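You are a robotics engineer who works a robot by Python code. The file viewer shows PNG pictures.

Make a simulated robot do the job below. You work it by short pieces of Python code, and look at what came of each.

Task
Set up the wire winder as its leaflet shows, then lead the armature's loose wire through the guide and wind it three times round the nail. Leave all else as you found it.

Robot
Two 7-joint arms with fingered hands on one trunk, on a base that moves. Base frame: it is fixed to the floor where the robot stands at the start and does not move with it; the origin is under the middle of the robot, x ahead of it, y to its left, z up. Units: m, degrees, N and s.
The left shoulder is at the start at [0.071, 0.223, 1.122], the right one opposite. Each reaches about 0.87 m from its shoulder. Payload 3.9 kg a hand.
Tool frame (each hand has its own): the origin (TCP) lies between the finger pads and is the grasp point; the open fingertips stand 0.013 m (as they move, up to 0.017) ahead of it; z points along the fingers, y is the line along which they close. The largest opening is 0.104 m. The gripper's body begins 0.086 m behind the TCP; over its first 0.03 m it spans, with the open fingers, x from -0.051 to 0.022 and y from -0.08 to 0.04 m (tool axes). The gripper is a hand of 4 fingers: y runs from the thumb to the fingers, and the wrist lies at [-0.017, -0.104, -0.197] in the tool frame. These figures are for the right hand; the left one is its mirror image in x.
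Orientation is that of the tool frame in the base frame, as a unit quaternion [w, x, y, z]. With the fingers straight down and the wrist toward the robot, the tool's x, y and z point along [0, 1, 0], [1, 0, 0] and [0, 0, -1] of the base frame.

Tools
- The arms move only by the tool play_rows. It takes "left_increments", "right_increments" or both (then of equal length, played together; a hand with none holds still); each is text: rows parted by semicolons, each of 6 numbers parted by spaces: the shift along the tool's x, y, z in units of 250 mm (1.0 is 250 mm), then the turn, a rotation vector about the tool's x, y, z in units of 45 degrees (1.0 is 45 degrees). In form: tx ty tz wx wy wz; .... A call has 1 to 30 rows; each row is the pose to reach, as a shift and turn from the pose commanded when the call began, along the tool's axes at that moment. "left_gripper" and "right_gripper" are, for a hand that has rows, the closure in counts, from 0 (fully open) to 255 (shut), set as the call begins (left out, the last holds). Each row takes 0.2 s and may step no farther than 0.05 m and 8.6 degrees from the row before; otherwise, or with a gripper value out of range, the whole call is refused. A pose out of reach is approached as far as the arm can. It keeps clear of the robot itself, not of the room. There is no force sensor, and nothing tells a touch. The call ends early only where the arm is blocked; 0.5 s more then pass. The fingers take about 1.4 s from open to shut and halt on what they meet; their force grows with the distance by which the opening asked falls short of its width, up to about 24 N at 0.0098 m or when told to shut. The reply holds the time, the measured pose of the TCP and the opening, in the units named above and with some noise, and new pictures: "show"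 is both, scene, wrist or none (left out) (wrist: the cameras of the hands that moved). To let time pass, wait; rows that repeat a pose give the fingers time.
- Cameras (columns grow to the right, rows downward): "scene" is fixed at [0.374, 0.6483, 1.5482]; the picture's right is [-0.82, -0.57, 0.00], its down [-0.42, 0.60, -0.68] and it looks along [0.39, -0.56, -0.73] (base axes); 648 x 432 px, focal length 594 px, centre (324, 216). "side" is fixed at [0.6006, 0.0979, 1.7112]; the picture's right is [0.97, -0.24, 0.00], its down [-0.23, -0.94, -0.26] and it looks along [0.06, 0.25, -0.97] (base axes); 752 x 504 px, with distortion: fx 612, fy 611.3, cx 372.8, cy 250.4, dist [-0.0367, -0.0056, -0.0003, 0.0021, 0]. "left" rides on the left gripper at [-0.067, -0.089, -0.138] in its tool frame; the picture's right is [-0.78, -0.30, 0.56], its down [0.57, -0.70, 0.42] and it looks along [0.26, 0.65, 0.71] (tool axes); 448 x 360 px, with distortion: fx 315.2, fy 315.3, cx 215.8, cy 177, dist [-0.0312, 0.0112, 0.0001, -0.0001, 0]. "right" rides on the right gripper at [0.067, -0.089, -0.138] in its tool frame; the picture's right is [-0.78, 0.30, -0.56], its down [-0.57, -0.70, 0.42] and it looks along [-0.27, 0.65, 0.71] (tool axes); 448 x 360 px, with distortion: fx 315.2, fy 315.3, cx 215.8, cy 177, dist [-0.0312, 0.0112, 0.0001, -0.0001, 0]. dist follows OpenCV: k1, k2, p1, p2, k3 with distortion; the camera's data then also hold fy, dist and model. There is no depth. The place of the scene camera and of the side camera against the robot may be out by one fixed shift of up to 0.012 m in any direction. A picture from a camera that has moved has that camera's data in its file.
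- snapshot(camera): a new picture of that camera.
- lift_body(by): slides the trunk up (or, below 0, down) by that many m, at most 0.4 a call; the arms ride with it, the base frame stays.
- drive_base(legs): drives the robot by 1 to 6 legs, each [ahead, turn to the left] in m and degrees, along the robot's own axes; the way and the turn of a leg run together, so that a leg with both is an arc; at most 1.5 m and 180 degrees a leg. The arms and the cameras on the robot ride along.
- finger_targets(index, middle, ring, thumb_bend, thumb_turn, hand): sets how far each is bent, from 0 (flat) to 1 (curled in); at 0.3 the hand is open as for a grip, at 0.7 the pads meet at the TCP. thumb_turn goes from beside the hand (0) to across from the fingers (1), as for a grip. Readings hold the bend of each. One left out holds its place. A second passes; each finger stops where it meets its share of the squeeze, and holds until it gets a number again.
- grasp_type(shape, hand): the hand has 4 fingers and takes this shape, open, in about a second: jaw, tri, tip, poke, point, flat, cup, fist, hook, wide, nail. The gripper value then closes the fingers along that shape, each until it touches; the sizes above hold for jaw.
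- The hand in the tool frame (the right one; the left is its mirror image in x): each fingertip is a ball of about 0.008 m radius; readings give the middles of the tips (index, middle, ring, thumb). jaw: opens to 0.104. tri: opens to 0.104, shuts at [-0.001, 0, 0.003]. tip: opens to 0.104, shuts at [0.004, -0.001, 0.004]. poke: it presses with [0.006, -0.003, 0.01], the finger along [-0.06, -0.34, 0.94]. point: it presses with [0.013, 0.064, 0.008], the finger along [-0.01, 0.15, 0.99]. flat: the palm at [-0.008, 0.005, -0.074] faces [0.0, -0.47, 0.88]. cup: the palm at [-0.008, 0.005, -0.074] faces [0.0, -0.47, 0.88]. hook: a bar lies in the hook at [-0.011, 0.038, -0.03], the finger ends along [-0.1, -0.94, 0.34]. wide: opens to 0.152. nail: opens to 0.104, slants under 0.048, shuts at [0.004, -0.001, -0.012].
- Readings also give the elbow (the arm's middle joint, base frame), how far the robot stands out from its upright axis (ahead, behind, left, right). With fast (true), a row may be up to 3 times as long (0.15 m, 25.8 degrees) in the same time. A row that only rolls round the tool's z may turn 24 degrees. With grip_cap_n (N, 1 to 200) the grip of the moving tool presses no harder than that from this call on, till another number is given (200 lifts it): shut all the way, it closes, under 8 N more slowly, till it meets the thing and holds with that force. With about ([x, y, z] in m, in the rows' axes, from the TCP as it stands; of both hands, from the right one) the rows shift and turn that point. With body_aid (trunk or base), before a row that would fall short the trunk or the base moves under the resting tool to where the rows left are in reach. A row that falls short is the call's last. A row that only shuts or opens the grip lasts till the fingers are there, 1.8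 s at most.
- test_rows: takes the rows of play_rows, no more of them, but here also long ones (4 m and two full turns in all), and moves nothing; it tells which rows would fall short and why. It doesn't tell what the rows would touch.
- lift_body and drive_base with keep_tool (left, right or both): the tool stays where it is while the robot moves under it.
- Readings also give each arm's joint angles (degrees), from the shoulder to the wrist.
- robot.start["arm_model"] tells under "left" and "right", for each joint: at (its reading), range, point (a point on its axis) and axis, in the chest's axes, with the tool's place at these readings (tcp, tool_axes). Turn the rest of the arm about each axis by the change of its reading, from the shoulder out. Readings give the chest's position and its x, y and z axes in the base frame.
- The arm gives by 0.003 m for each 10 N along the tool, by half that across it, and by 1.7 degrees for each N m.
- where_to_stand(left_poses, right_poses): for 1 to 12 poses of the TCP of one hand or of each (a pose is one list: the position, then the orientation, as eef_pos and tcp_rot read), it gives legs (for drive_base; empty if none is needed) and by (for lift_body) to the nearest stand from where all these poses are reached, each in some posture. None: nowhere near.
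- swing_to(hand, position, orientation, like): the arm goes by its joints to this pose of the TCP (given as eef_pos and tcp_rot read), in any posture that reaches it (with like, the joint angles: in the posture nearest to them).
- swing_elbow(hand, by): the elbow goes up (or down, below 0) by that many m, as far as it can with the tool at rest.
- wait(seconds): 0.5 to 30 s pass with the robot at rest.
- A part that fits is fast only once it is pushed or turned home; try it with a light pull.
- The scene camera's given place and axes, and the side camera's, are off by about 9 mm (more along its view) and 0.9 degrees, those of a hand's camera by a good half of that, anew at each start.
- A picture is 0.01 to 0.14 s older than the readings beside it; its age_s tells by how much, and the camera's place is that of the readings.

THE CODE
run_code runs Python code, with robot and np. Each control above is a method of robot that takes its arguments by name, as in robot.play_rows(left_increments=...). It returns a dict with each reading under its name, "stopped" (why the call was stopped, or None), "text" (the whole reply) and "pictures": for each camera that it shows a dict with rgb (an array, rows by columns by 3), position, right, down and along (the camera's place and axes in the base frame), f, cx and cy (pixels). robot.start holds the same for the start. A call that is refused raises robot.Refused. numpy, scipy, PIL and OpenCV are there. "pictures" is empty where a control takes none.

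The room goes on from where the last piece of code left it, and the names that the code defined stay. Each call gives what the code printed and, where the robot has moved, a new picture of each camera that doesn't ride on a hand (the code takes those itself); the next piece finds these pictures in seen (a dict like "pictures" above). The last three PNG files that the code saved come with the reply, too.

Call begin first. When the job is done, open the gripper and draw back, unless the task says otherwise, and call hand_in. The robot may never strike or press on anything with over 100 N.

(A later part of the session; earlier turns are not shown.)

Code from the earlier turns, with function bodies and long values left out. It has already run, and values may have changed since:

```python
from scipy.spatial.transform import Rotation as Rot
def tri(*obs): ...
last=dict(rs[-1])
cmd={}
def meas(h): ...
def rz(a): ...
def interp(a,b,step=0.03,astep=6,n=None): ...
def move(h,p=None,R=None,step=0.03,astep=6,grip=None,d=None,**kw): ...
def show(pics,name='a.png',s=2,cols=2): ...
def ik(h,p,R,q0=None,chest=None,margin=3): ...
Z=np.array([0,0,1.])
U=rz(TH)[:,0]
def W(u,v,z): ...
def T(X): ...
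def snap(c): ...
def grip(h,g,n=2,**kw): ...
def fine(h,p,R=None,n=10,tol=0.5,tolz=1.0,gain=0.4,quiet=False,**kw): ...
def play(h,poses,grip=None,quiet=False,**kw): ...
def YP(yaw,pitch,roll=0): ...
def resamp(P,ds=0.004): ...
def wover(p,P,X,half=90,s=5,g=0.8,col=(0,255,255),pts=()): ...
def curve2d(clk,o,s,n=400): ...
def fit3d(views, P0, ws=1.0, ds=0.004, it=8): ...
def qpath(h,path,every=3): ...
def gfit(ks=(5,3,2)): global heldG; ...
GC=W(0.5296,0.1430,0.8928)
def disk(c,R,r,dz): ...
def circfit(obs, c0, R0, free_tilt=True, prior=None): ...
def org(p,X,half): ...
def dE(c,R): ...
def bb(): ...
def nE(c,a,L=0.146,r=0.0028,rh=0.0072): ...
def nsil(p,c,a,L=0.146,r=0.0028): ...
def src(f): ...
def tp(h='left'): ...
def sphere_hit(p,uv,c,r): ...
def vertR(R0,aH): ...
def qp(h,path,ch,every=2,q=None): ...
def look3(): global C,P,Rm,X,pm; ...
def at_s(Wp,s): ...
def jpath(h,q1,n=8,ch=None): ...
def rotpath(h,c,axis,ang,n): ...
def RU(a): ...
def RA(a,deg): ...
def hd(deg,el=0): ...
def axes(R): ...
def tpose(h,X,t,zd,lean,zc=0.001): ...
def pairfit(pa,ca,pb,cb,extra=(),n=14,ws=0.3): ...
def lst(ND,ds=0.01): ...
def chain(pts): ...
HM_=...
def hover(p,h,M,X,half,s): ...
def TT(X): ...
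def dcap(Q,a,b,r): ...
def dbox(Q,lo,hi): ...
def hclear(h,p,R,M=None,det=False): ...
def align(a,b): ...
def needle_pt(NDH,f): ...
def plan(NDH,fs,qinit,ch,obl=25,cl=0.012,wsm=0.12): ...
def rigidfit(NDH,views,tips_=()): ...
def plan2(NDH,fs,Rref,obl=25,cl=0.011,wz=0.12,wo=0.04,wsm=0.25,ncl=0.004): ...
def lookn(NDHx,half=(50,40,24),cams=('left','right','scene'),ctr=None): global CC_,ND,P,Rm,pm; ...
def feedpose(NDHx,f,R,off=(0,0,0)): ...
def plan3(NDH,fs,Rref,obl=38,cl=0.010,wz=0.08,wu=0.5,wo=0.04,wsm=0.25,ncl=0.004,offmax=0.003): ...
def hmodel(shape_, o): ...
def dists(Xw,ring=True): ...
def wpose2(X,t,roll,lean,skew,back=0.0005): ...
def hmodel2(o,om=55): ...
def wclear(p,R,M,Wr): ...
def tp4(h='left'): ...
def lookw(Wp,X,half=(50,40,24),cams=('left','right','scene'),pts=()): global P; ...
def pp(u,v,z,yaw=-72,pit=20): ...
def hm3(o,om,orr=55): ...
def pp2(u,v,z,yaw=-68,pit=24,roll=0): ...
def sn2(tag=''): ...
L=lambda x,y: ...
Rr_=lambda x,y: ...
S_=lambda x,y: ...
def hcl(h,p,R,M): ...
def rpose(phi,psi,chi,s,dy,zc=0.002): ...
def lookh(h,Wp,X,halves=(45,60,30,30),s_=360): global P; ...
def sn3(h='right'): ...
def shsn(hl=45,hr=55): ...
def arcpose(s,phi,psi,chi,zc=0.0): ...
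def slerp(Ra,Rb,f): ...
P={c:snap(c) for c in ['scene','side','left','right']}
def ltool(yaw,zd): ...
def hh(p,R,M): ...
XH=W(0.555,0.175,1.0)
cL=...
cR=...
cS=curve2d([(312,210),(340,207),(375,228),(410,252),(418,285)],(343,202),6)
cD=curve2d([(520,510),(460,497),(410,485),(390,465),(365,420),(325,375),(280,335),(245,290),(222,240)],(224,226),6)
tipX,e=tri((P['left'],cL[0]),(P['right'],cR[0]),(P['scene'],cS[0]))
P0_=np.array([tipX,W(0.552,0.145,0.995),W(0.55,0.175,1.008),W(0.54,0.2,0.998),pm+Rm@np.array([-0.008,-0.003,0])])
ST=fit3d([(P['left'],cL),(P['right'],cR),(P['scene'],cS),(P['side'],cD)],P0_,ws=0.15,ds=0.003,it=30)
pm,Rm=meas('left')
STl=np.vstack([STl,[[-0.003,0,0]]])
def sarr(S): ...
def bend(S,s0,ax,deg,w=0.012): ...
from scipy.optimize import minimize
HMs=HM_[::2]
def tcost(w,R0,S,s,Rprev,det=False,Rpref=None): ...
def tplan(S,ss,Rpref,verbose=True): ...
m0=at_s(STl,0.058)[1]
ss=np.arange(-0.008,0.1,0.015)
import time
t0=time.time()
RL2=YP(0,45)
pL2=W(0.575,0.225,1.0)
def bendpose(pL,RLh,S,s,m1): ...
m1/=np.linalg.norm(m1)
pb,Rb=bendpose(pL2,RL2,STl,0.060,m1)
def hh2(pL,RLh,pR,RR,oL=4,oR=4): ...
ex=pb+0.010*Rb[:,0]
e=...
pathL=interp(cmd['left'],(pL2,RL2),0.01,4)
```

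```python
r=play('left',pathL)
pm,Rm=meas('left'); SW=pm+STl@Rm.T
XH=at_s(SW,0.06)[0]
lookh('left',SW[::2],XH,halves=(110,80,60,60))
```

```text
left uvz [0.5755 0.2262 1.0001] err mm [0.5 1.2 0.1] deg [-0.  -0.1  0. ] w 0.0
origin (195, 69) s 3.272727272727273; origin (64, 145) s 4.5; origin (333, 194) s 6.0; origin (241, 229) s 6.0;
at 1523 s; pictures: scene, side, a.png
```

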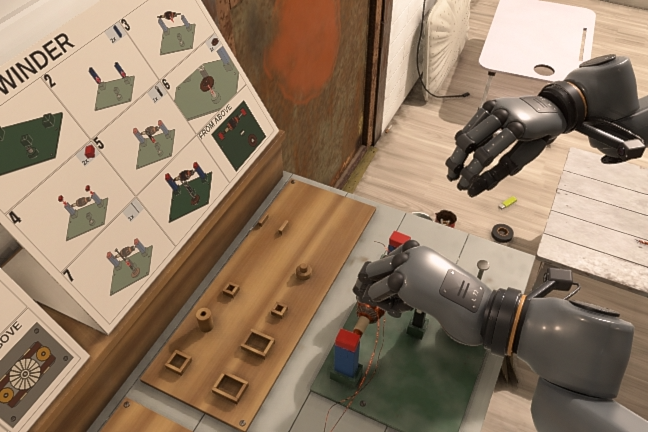

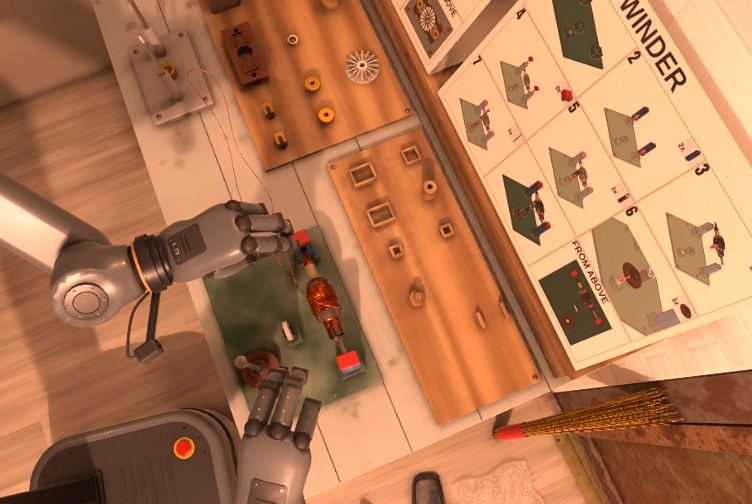

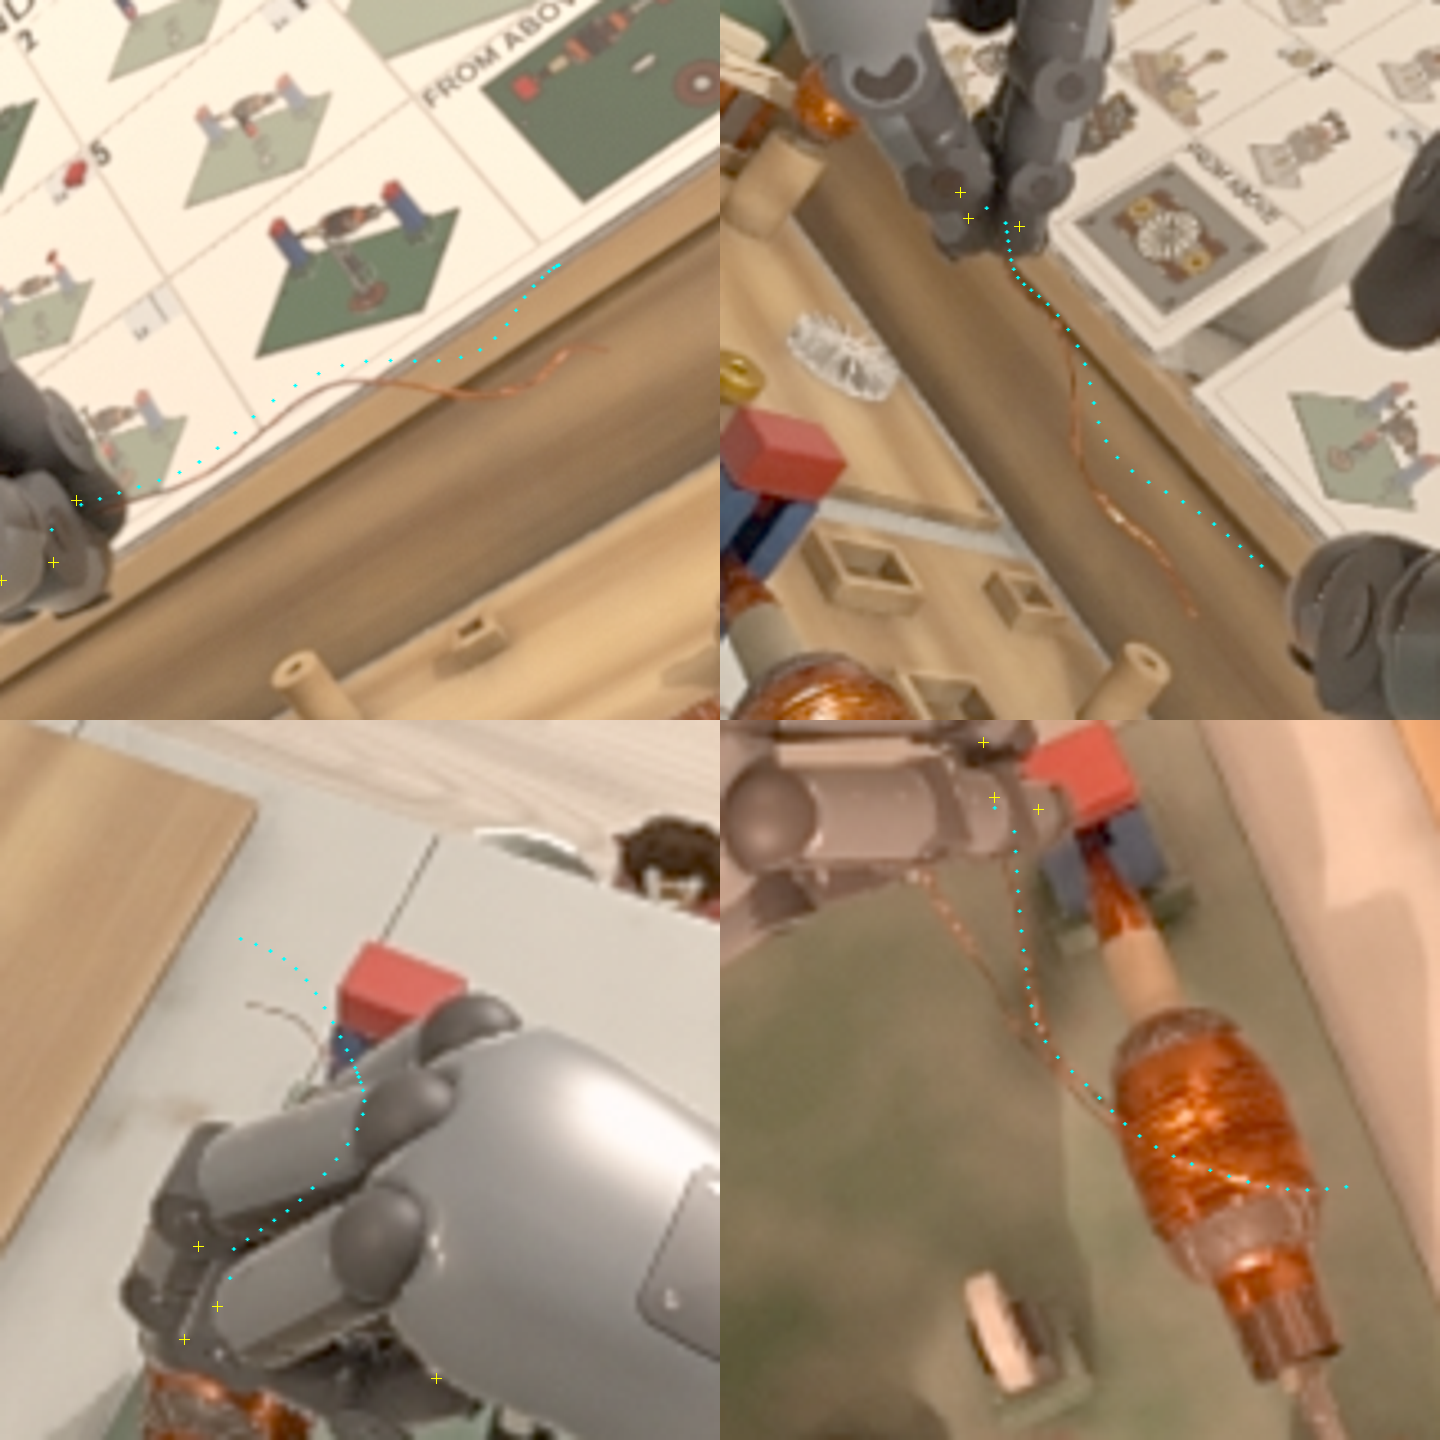

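```python
cL=curve2d([(607,350),(570,349),(545,372),(510,392),(470,397),(420,390),(370,381),(325,386),(285,412),(245,447),(200,478),(150,495),(100,510)],(195,69),3.2727)
cR=curve2d([(476,616),(455,585),(430,545),(398,518),(372,485),(356,450),(355,400),(350,355),(330,318),(298,285),(283,255)],(64,145),4.5)
cS=curve2d([(247,283),(280,290),(308,308),(325,335)],(333,194),6)
cD=curve2d([(540,463),(490,447),(440,425),(395,398),(350,360),(322,322),(308,265),(297,200),(287,140)],(241,229),6)
tipX,e=tri((P['left'],cL[0]),(P['right'],cR[0]),(P['scene'],cS[0])); print(T(tipX),e)
d=sarr(SW); P0_=SW+(tipX-SW[0])*((1-d/d[-1])**1.5)[:,None]
ST=fit3d([(P['left'],cL),(P['right'],cR),(P['scene'],cS),(P['side'],cD)],P0_[:-1],ws=0.15,ds=0.003,it=30)
lst(ST,0.007)
show([wover(P[c],ST[::2],XH,half=hh_,s=330/hh_,g=0.6) for c,hh_ in zip(['left','right','scene'],(110,80,60))]+[wover(P['side'],None,(205,130),half=90,s=3.66)],'a.png',1,2)
```

```text
[0.6081 0.1314 0.9644] [1.0, 0.5, 0.2]
rms px 0.42
0.0 [0.6079 0.1314 0.9645] [ 0.88 -0.18 -0.44] [-94.8  -2.4  48.1] [-0.18  0.31  0.93]
0.007 [0.6018 0.1329 0.9677] [ 0.82 -0.31 -0.49] [-93.3  -4.4  41.6] [-0.31  0.23  0.92]
0.014 [0.5965 0.1359 0.9711] [ 0.73 -0.55 -0.4 ] [-90.3  -5.8  35.4] [-0.55  0.24  0.8 ]
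0.021 [0.5915 0.1403 0.973 ] [ 0.71 -0.68 -0.17] [-85.8  -8.   30.5] [-0.68  0.38  0.62]
0.028 [0.5867 0.1453 0.9737] [ 0.67 -0.72 -0.17] [-80.8 -10.8  26.6] [-0.73  0.35  0.59]
0.035 [0.5822 0.1503 0.9756] [ 0.64 -0.67 -0.38] [-75.9 -12.7  22. ] [-0.67  0.18  0.72]
0.042 [0.5778 0.1547 0.9789] [ 0.55 -0.61 -0.57] [-71.5 -13.4  16.6] [-0.61 -0.01  0.79]
0.049 [0.5746 0.1588 0.9835] [ 0.38 -0.58 -0.72] [-67.4 -12.5  11.1] [-0.58 -0.24  0.78]
0.056 [0.5723 0.1628 0.9887] [ 0.33 -0.59 -0.73] [-63.4 -10.3   5.8] [-0.59 -0.29  0.75]
0.063 [0.5699 0.1673 0.9936] [ 0.35 -0.74 -0.58] [-58.9  -8.6   0.7] [-0.74 -0.17  0.65]
0.07 [0.5677 0.1732 0.9965] [ 0.18 -0.97 -0.19] [-53.   -8.1  -2.9] [-0.97 -0.    0.26]
0.077 [0.5675 0.1801 0.9963] [-0.07 -0.99  0.1 ] [-46.1  -8.3  -2.9] [-0.99  0.02 -0.13]
0.084 [0.5686 0.187  0.9953] [-0.18 -0.98  0.12] [-39.2  -8.3  -1.5] [-0.98 -0.04 -0.21]
0.091 [0.57   0.1938 0.9948] [-0.21 -0.98  0.01] [-32.4  -7.7  -0.1] [-0.98 -0.14 -0.15]
0.098 [0.5715 0.2006 0.9953] [-0.2  -0.96 -0.17] [-25.6  -6.2   0.5] [-0.96 -0.26 -0.02]
0.105 [0.5728 0.2073 0.9969] [-0.19 -0.95 -0.24] [-18.9  -4.1   0.3] [-0.95 -0.31  0.04]
0.112 [0.5742 0.2139 0.9985] [-0.22 -0.96 -0.17] [-12.3  -2.1   0.2] [-0.96 -0.28 -0.03]
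0.119 [0.5754 0.2188 0.9992] [-0.24 -0.96 -0.11] [-7.4 -0.8  0.6] [-0.96 -0.25 -0.09]
0.11706897713190309
origin (195, 69) s 3.0; origin (64, 145) s 4.125; origin (333, 194) s 5.5; origin (115, 40) s 3.66;
at 1523 s; pictures: a.png
```

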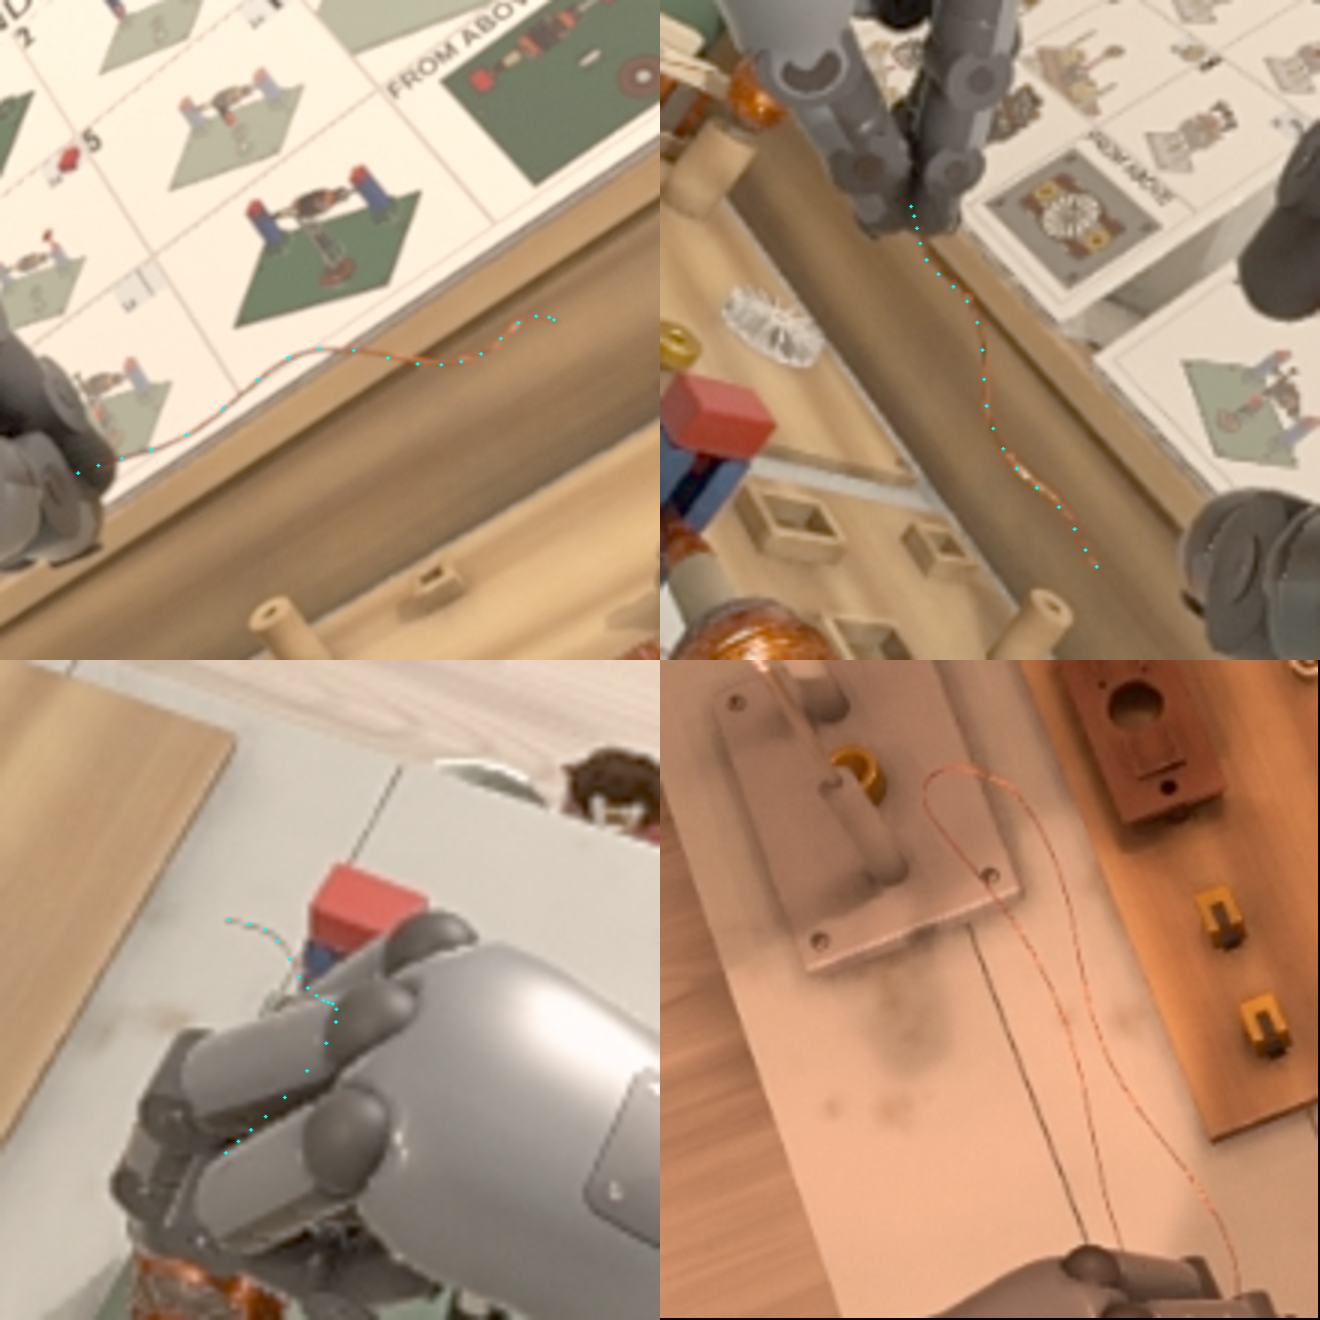

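```python
pm,Rm=meas('left'); STl=np.vstack([(resamp(ST,0.002)-pm)@Rm,[[-0.003,0,0]]]); SW=pm+STl@Rm.T
m1=np.array((-0.35,-0.82,-0.42)); m1/=np.linalg.norm(m1)
pb,Rb=bendpose(pm,Rm,STl,0.057,m1); print(T(pb),[T(Rb[:,i]).round(2) for i in range(3)],hh2(pm,Rm,pb,Rb,4,15))
print(((SW[20:38:2]-pb)@Rb*1000).round(1).tolist())
app=interp(cmd['right'],(pb-0.07*Rb[:,2],Rb),0.02,6)+interp((pb-0.07*Rb[:,2],Rb),(pb-0.02*Rb[:,2],Rb),0.01,6)
print([hh2(pm,Rm,p,R,4,18) for p,R in app]); print([round(wclear(p,R,hmodel('tri',16)*[-1,1,1,1],SW)*1000) for p,R in app+[(pb,Rb)]])
qpath('right',app+[(pb,Rb)],3)
```

```text
[0.572  0.1634 0.9895] [array([-0.33,  0.61,  0.72]), array([0.94, 0.28, 0.2 ]), array([-0.08,  0.75, -0.66])] 28
[[-17.1, 1.6, -0.4], [-13.3, 0.6, 0.2], [-9.4, 0.1, 0.3], [-5.4, -0.0, 0.2], [-1.5, -0.0, 0.0], [2.5, -0.0, 0.0], [6.4, -0.1, 0.4], [10.2, -0.1, 1.6], [13.3, 0.3, 4.0]]
[107, 109, 104, 100, 96, 91, 86, 81, 77, 72, 66, 59, 53, 47, 40]
[107, 100, 93, 87, 81, 75, 69, 64, 59, 54, 45, 37, 28, 21, 14, 7]
0 [ 22.  26. -58.  89. -23.   8.  60.] 0.0 0.161
3 [ 31.  27. -65.  87. -13.  -0.  73.] 0.0 0.156
6 [ 42.  26. -73.  84.   1.  -4.  85.] 0.0 0.159
9 [ 53.  25. -82.  79.  17.  -5.  96.] 0.0 0.155
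12 [ 51.  19. -81.  73.  16.  -4.  94.] 0.0 0.125
15 [ 48.  11. -80.  65.  15.  -3.  92.] 0.0 0.086
at 1523 s; pictures: none, as the robot has not moved
```

```python
grip('right',215,2,grip_cap_n=6)
r=play('right',app)
r=fine('right',pb,Rb,step=0.006,n=6)
lookh('right',SW[::2],pb,halves=(60,55,45,36))
```

```text
right uvz [0.5749 0.1509 1.0028] err mm [1.3 2.3 0.1] deg [ 0.2 -0.1  0.2] w 0.0151
right uvz [0.5722 0.1638 0.9905] off [0.3 0.4 1. ] [-0.29  0.12 -0.13] w 0.0151 it 2
origin (255, 126) s 6.0; origin (166, 188) s 6.545454545454546; origin (348, 211) s 8.0; origin (266, 255) s 10.0;
at 1530 s; pictures: scene, side, a.png
```

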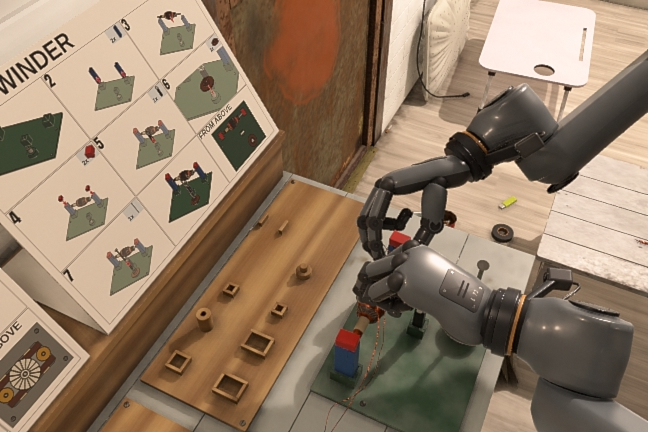

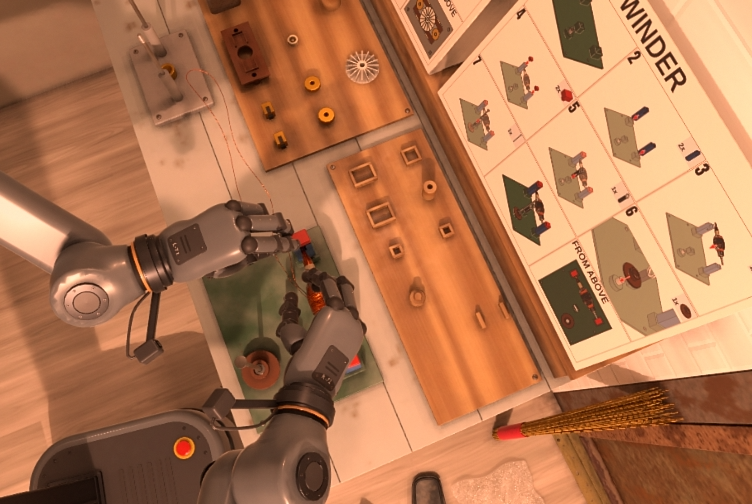

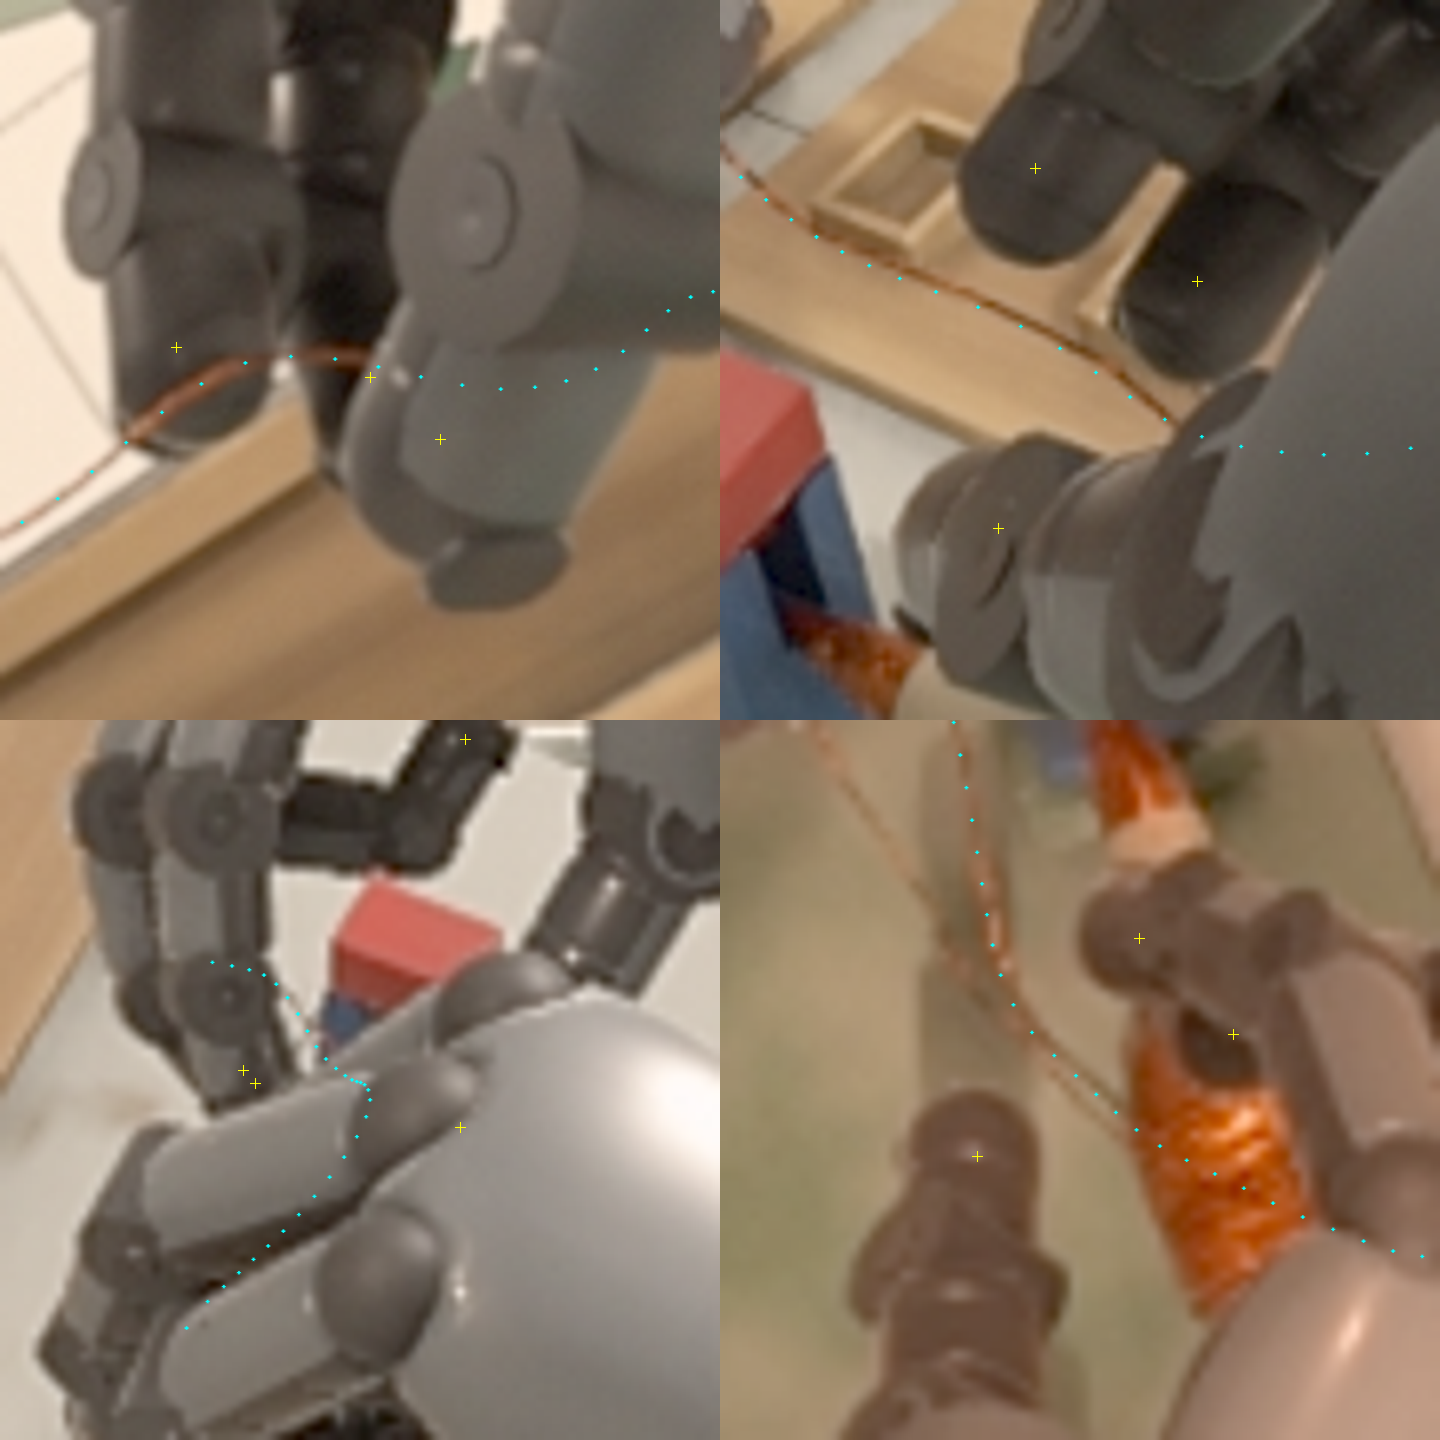

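```python
SN=[]
grip('right',255,6,grip_cap_n=6); print(tp('right')); sn3('right')
offR=cmd['right'][0]-pb; ex=pb+0.011*Rb[:,0]
def bp(a): Rx=RA(Rb[:,2],a); return ex+Rx@(pb-ex)+offR,Rx@Rb
r=play('right',[bp(a) for a in (5,10,15,20)]); sn3('right'); print(tp('right'),tp('left'))
r=play('right',[bp(a) for a in (25,30,35,40)]); sn3('right'); print(tp('right'),tp('left'))
SD=snap('side')
show([wover(s[1],None,pb,half=110,s=2.5,g=0.6) for s in SN]+[wover(s[2],None,(170,240),half=110,s=2.5,g=0.6) for s in SN],'a.png',1,3)
```

```text
[[6.7, 4.9, 3.7], [-10.7, 2.5, 3.3], [0.4, -2.6, 1.8]]
right uvz [0.5671 0.165  0.9891] err mm [-0.7  3.2 -0.3] deg [-0.2 -0.   0.1] w 0.0003
[[6.7, 4.9, 3.7], [-11.2, 2.0, 2.4], [0.4, -2.6, 1.8]] [[-6.9, 5.8, 5.5], [11.4, -0.2, 4.0], [-0.5, -2.0, 2.5]]
right uvz [0.5637 0.1651 0.9897] err mm [-0.3  3.1 -0.5] deg [-0.3  0.1  0. ] w 0.0003
[[6.7, 4.9, 3.7], [-11.2, 2.0, 2.4], [0.4, -2.6, 1.8]] [[-6.9, 5.8, 5.5], [11.4, -0.2, 4.0], [-0.5, -2.0, 2.5]]
origin (205, 76) s 2.5; origin (205, 76) s 2.5; origin (205, 76) s 2.5; origin (60, 130) s 2.5; origin (60, 130) s 2.5; origin (60, 130) s 2.5;
at 1535 s; pictures: scene, side, a.png
```

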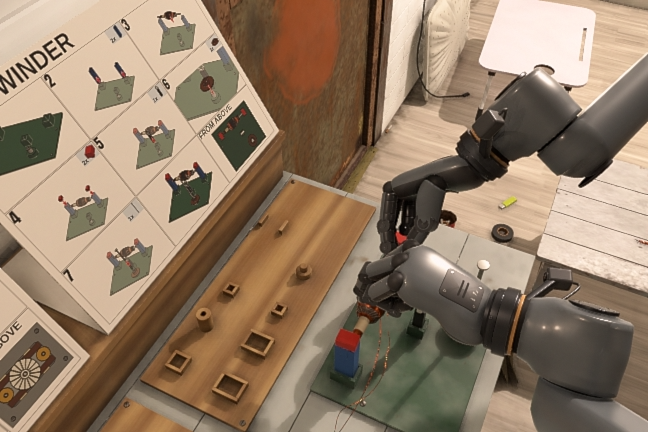

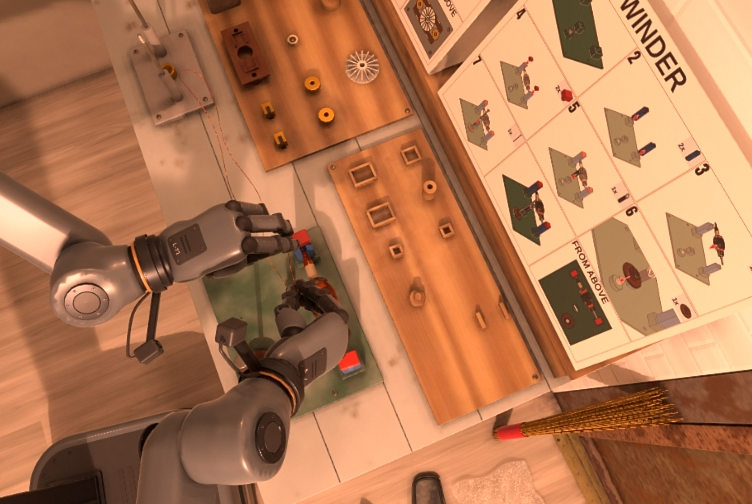

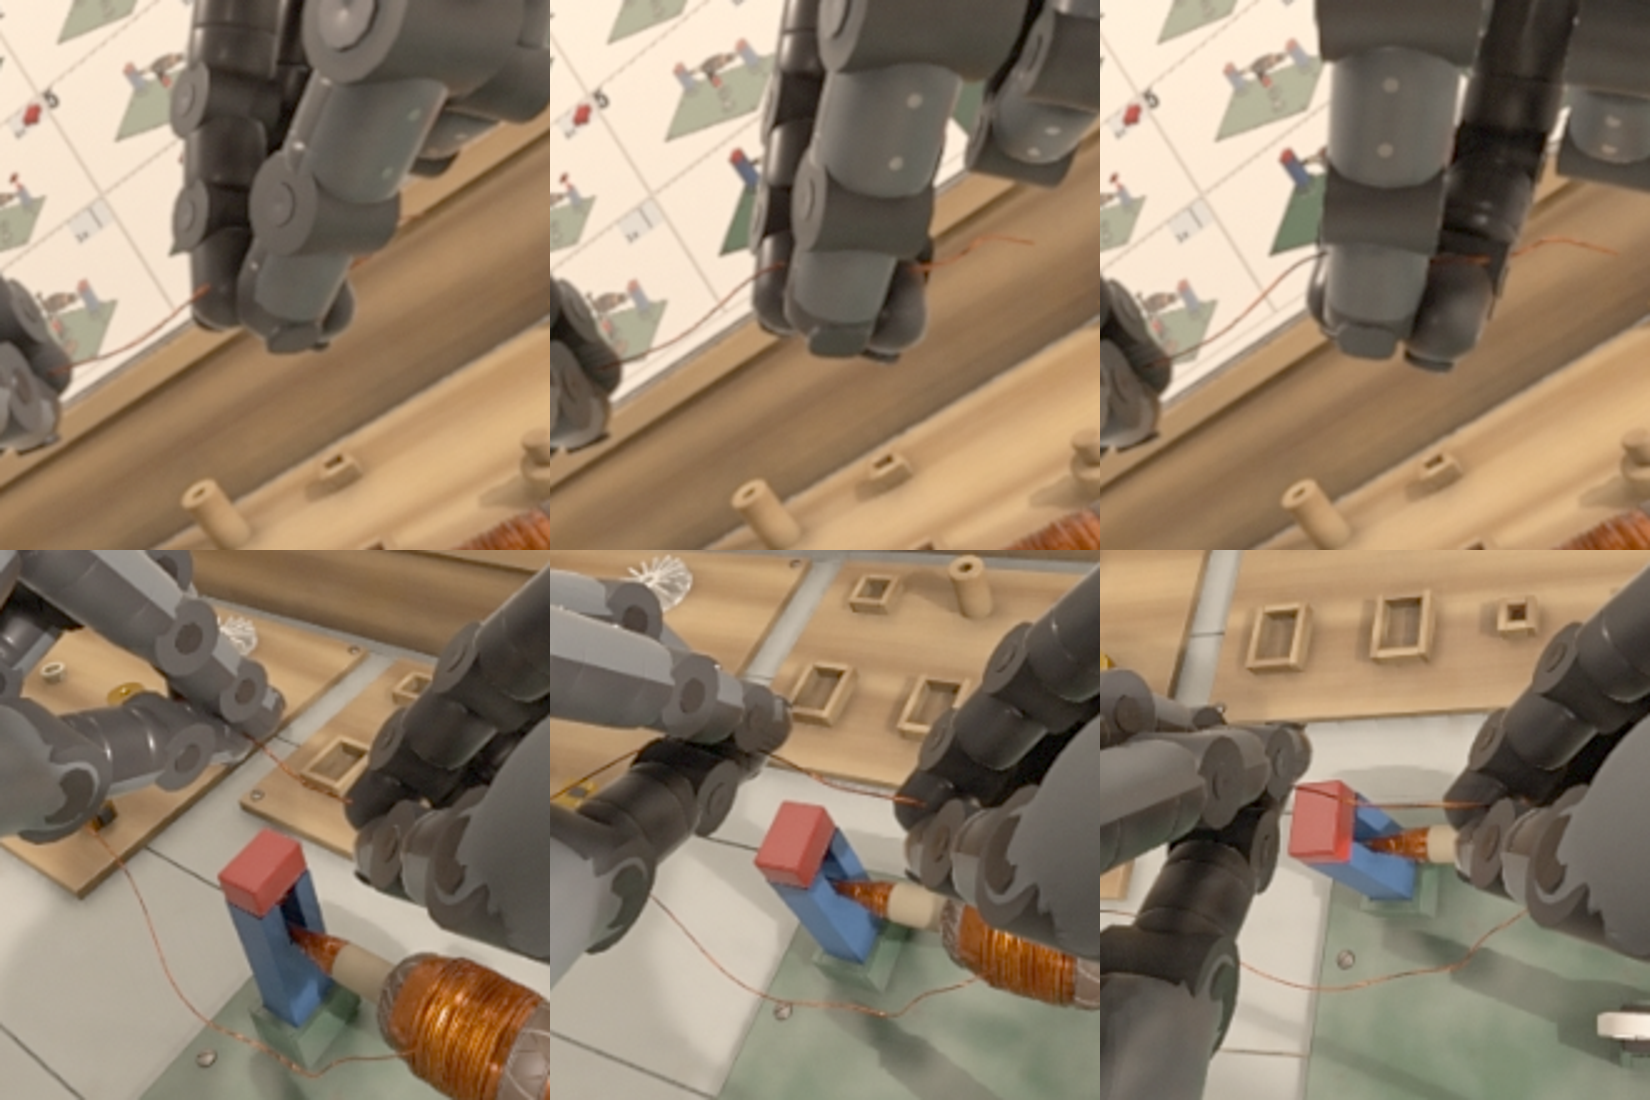

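```python
pm,Rm=meas('left')
for a in (55,70,85):
    p2,R2=bp(a); q,e=ik('right',p2,R2,np.array(last['right_joint angles'])); print(a,T(p2),T(R2[:,1]).round(2),hh2(pm,Rm,p2,R2),q.round(0),round(e,1))
lookh('right',SW[::2],pb,halves=(90,90,45,45))
```

```text
55 [0.5615 0.1628 0.9913] [ 0.81 -0.34 -0.48] 38 [ 51.   7. -74.  75.  33. -51. 120.] 0.0
70 [0.5594 0.164  0.9929] [ 0.63 -0.47 -0.61] 38 [ 53.   3. -70.  72.  40. -61. 127.] 0.0
85 [0.5579 0.1655 0.9948] [ 0.41 -0.58 -0.7 ] 39 [ 54.  -2. -64.  65.  45. -71. 132.] 0.0
origin (225, 96) s 4.0; origin (134, 141) s 4.0; origin (348, 211) s 8.0; origin (257, 246) s 8.0;
at 1536 s; pictures: a.png
```

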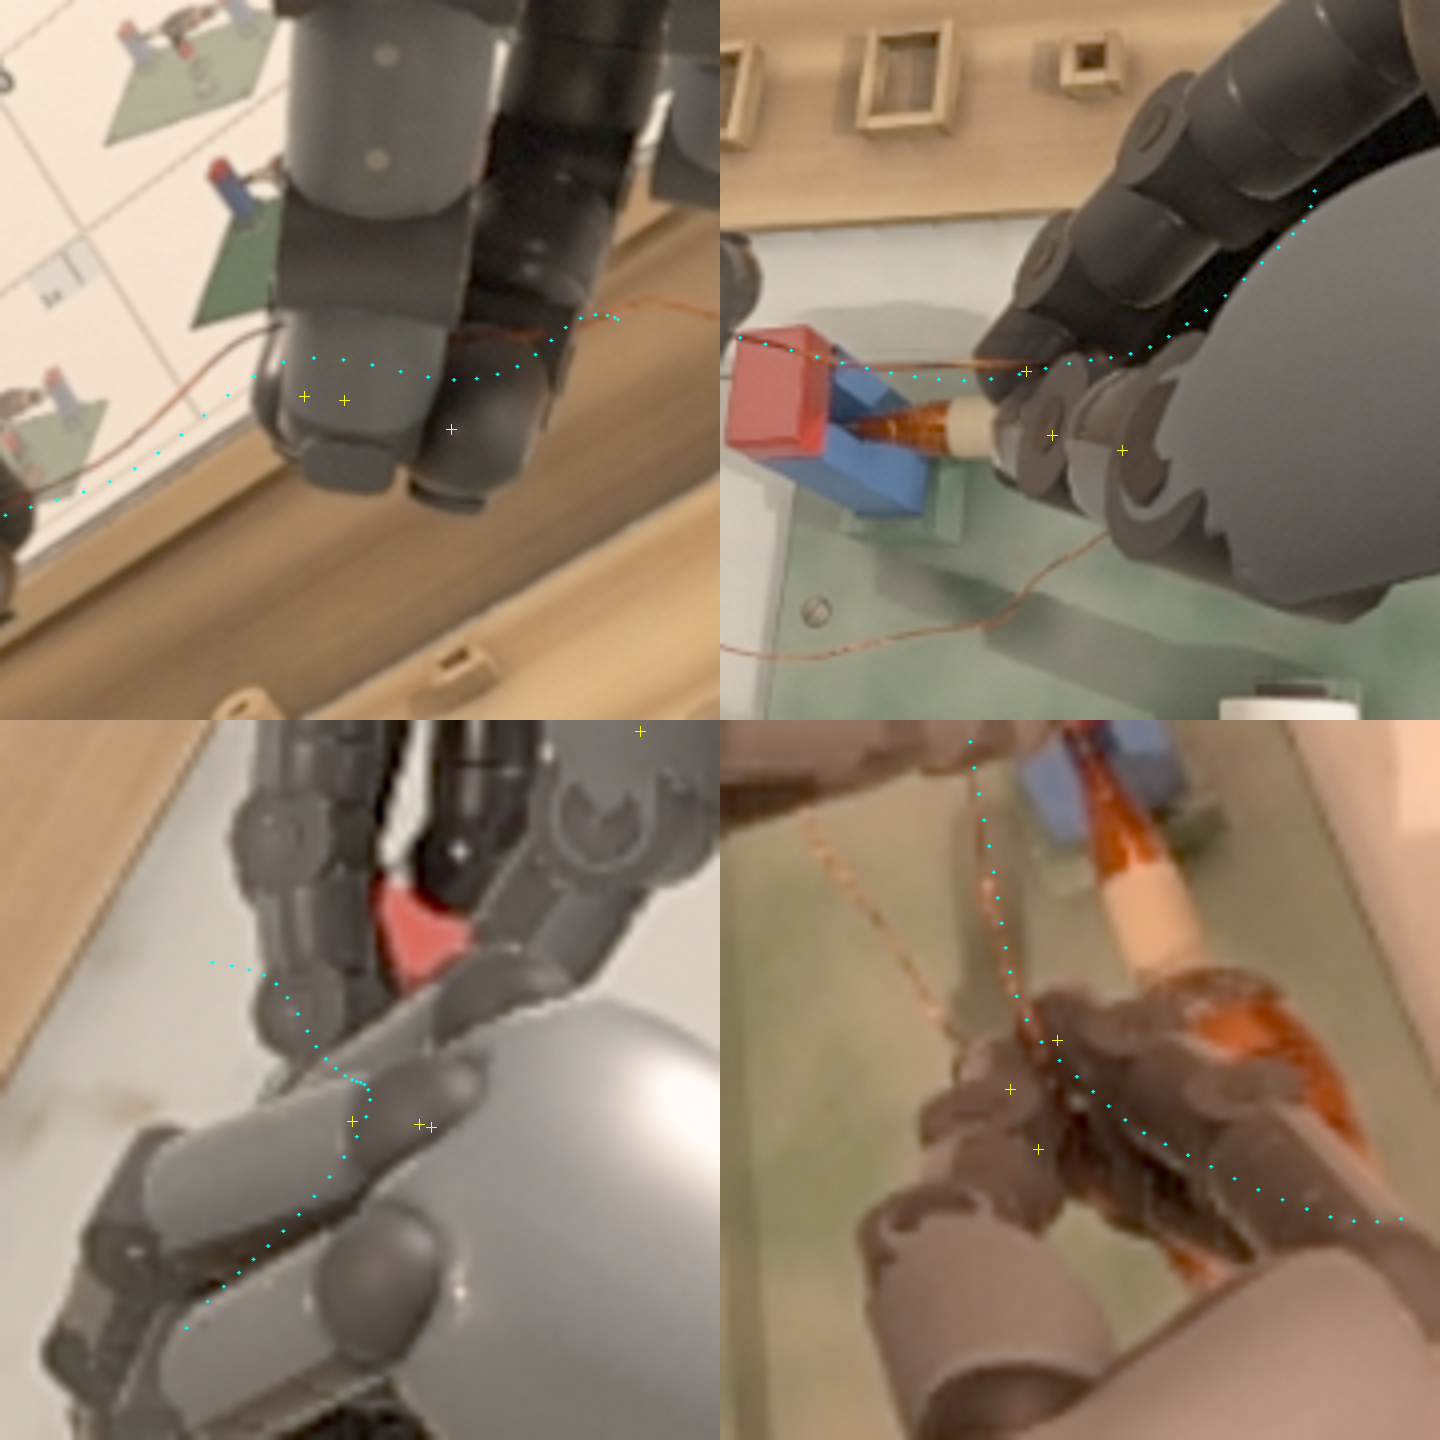

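```python
SN=[]
r=play('right',[bp(a) for a in (46,52,58,64)]); sn3('right'); print(tp('right'),tp('left'))
r=play('right',[bp(a) for a in (70,75,80,85)]); sn3('right'); print(tp('right'),tp('left'))
show([s[1]['rgb'] for s in SN]+[s[2]['rgb'] for s in SN],'a.png',1.7,2)
```

```text
right uvz [0.5606 0.1674 0.993 ] err mm [0.5 4.  0.8] deg [0.1 0.1 0.1] w 0.0003
[[6.7, 4.9, 3.7], [-11.2, 2.0, 2.4], [0.4, -2.6, 1.8]] [[-6.9, 5.8, 5.5], [11.2, -1.2, 3.4], [-0.5, -2.0, 2.5]]
right uvz [0.5575 0.1677 0.9934] err mm [-0.4  2.2 -1.4] deg [-0.1  0.2  0.1] w 0.0003
[[6.7, 4.9, 3.7], [-11.2, 2.0, 2.4], [0.4, -2.6, 1.8]] [[-6.9, 5.8, 5.5], [11.0, -1.0, 3.0], [-0.5, -2.0, 2.5]]
at 1539 s; pictures: scene, side, a.png
```

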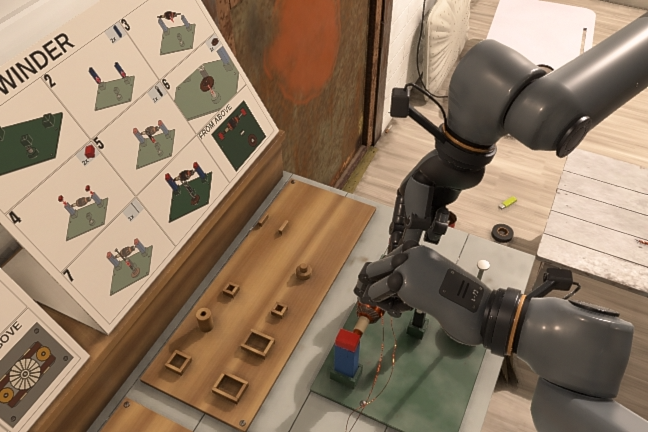

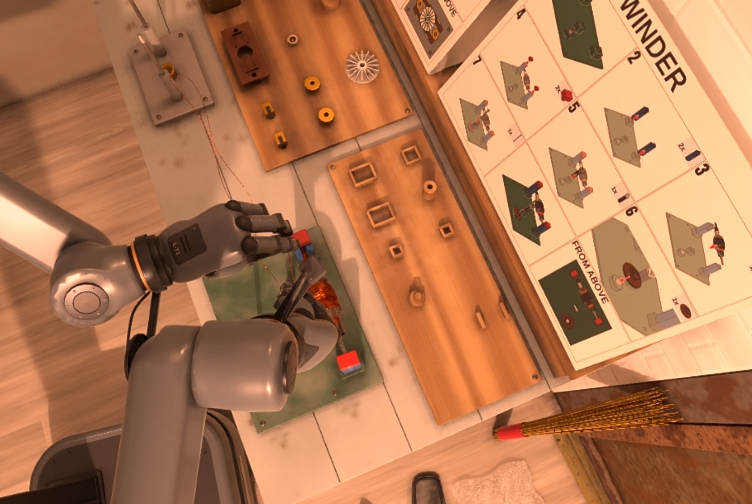

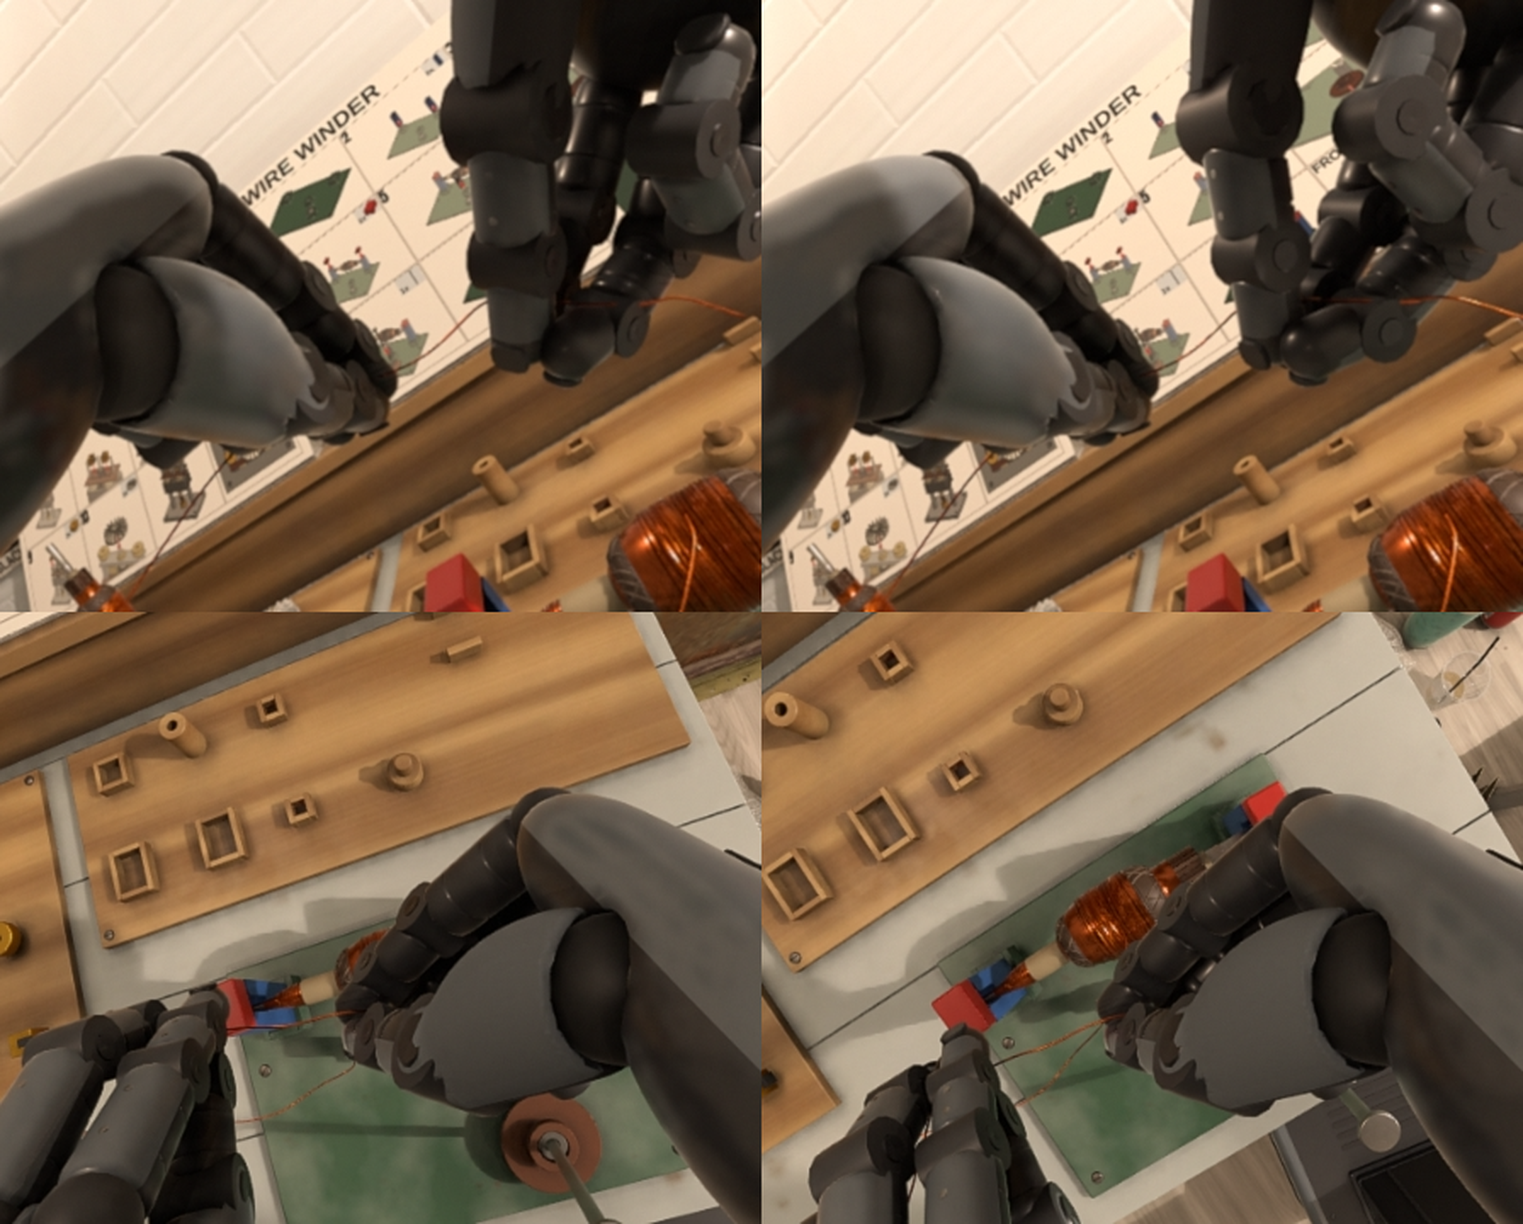

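```python
r=play('right',[bp(a) for a in (78,70,62,55)])
grip('right',205,3)
p0,R0=cmd['right']
r=move('right',p0-0.045*R0[:,2],step=0.008)
Ro=YP(55,48); tgt=W(0.53,0.04,1.04)
wp=[cmd['right'],(W(0.56,0.08,1.05),slerp(R0,Ro,0.35)),(tgt,Ro)]
pathR=sum([interp(a,b,0.02,6) for a,b in zip(wp[:-1],wp[1:])],[]); print([round(hclear('right',p,R,hmodel('tri',20))*1000) for p,R in pathR]); qpath('right',pathR,3)
r=play('right',pathR)
XH=W(0.565,0.165,0.99)
lookh('left',SW[::2],XH,halves=(125,90,60,60))
```

```text
right uvz [0.5611 0.1653 0.9926] err mm [-0.4  2.5  1.3] deg [-0.1  0.2  0.2] w 0.0003
right uvz [0.5659 0.1314 1.0207] err mm [ 0.6  2.1 -0.4] deg [ 0.   0.1 -0.2] w 0.02
[77, 77, 77, 79, 81, 83, 87, 85, 84, 83, 83, 83, 83, 84, 85, 86, 88, 90, 92]
0 [ 53.  17. -74.  87.  33. -52. 120.] 0.0 0.15
3 [ 51.  24. -76.  93.  21. -46. 116.] 0.0 0.163
6 [ 49.  29. -78.  97.   9. -39. 112.] 0.0 0.178
9 [ 44.  32. -77.  96.  -9. -29. 108.] 0.0 0.176
12 [ 35.  32. -70.  93. -27. -16. 103.] 0.0 0.169
15 [ 23.  27. -58.  89. -41.   1.  89.] 0.0 0.166
18 [ 16.  23. -48.  85. -45.  18.  70.] 0.0 0.172
right uvz [0.5302 0.0432 1.0385] err mm [ 0.2  3.2 -1.5] deg [-0.1 -0.1 -0.1] w 0.02
origin (188, 65) s 2.88; origin (31, 125) s 4.0; origin (338, 199) s 6.0; origin (236, 232) s 6.0;
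at 1547 s; pictures: scene, side, a.png
```

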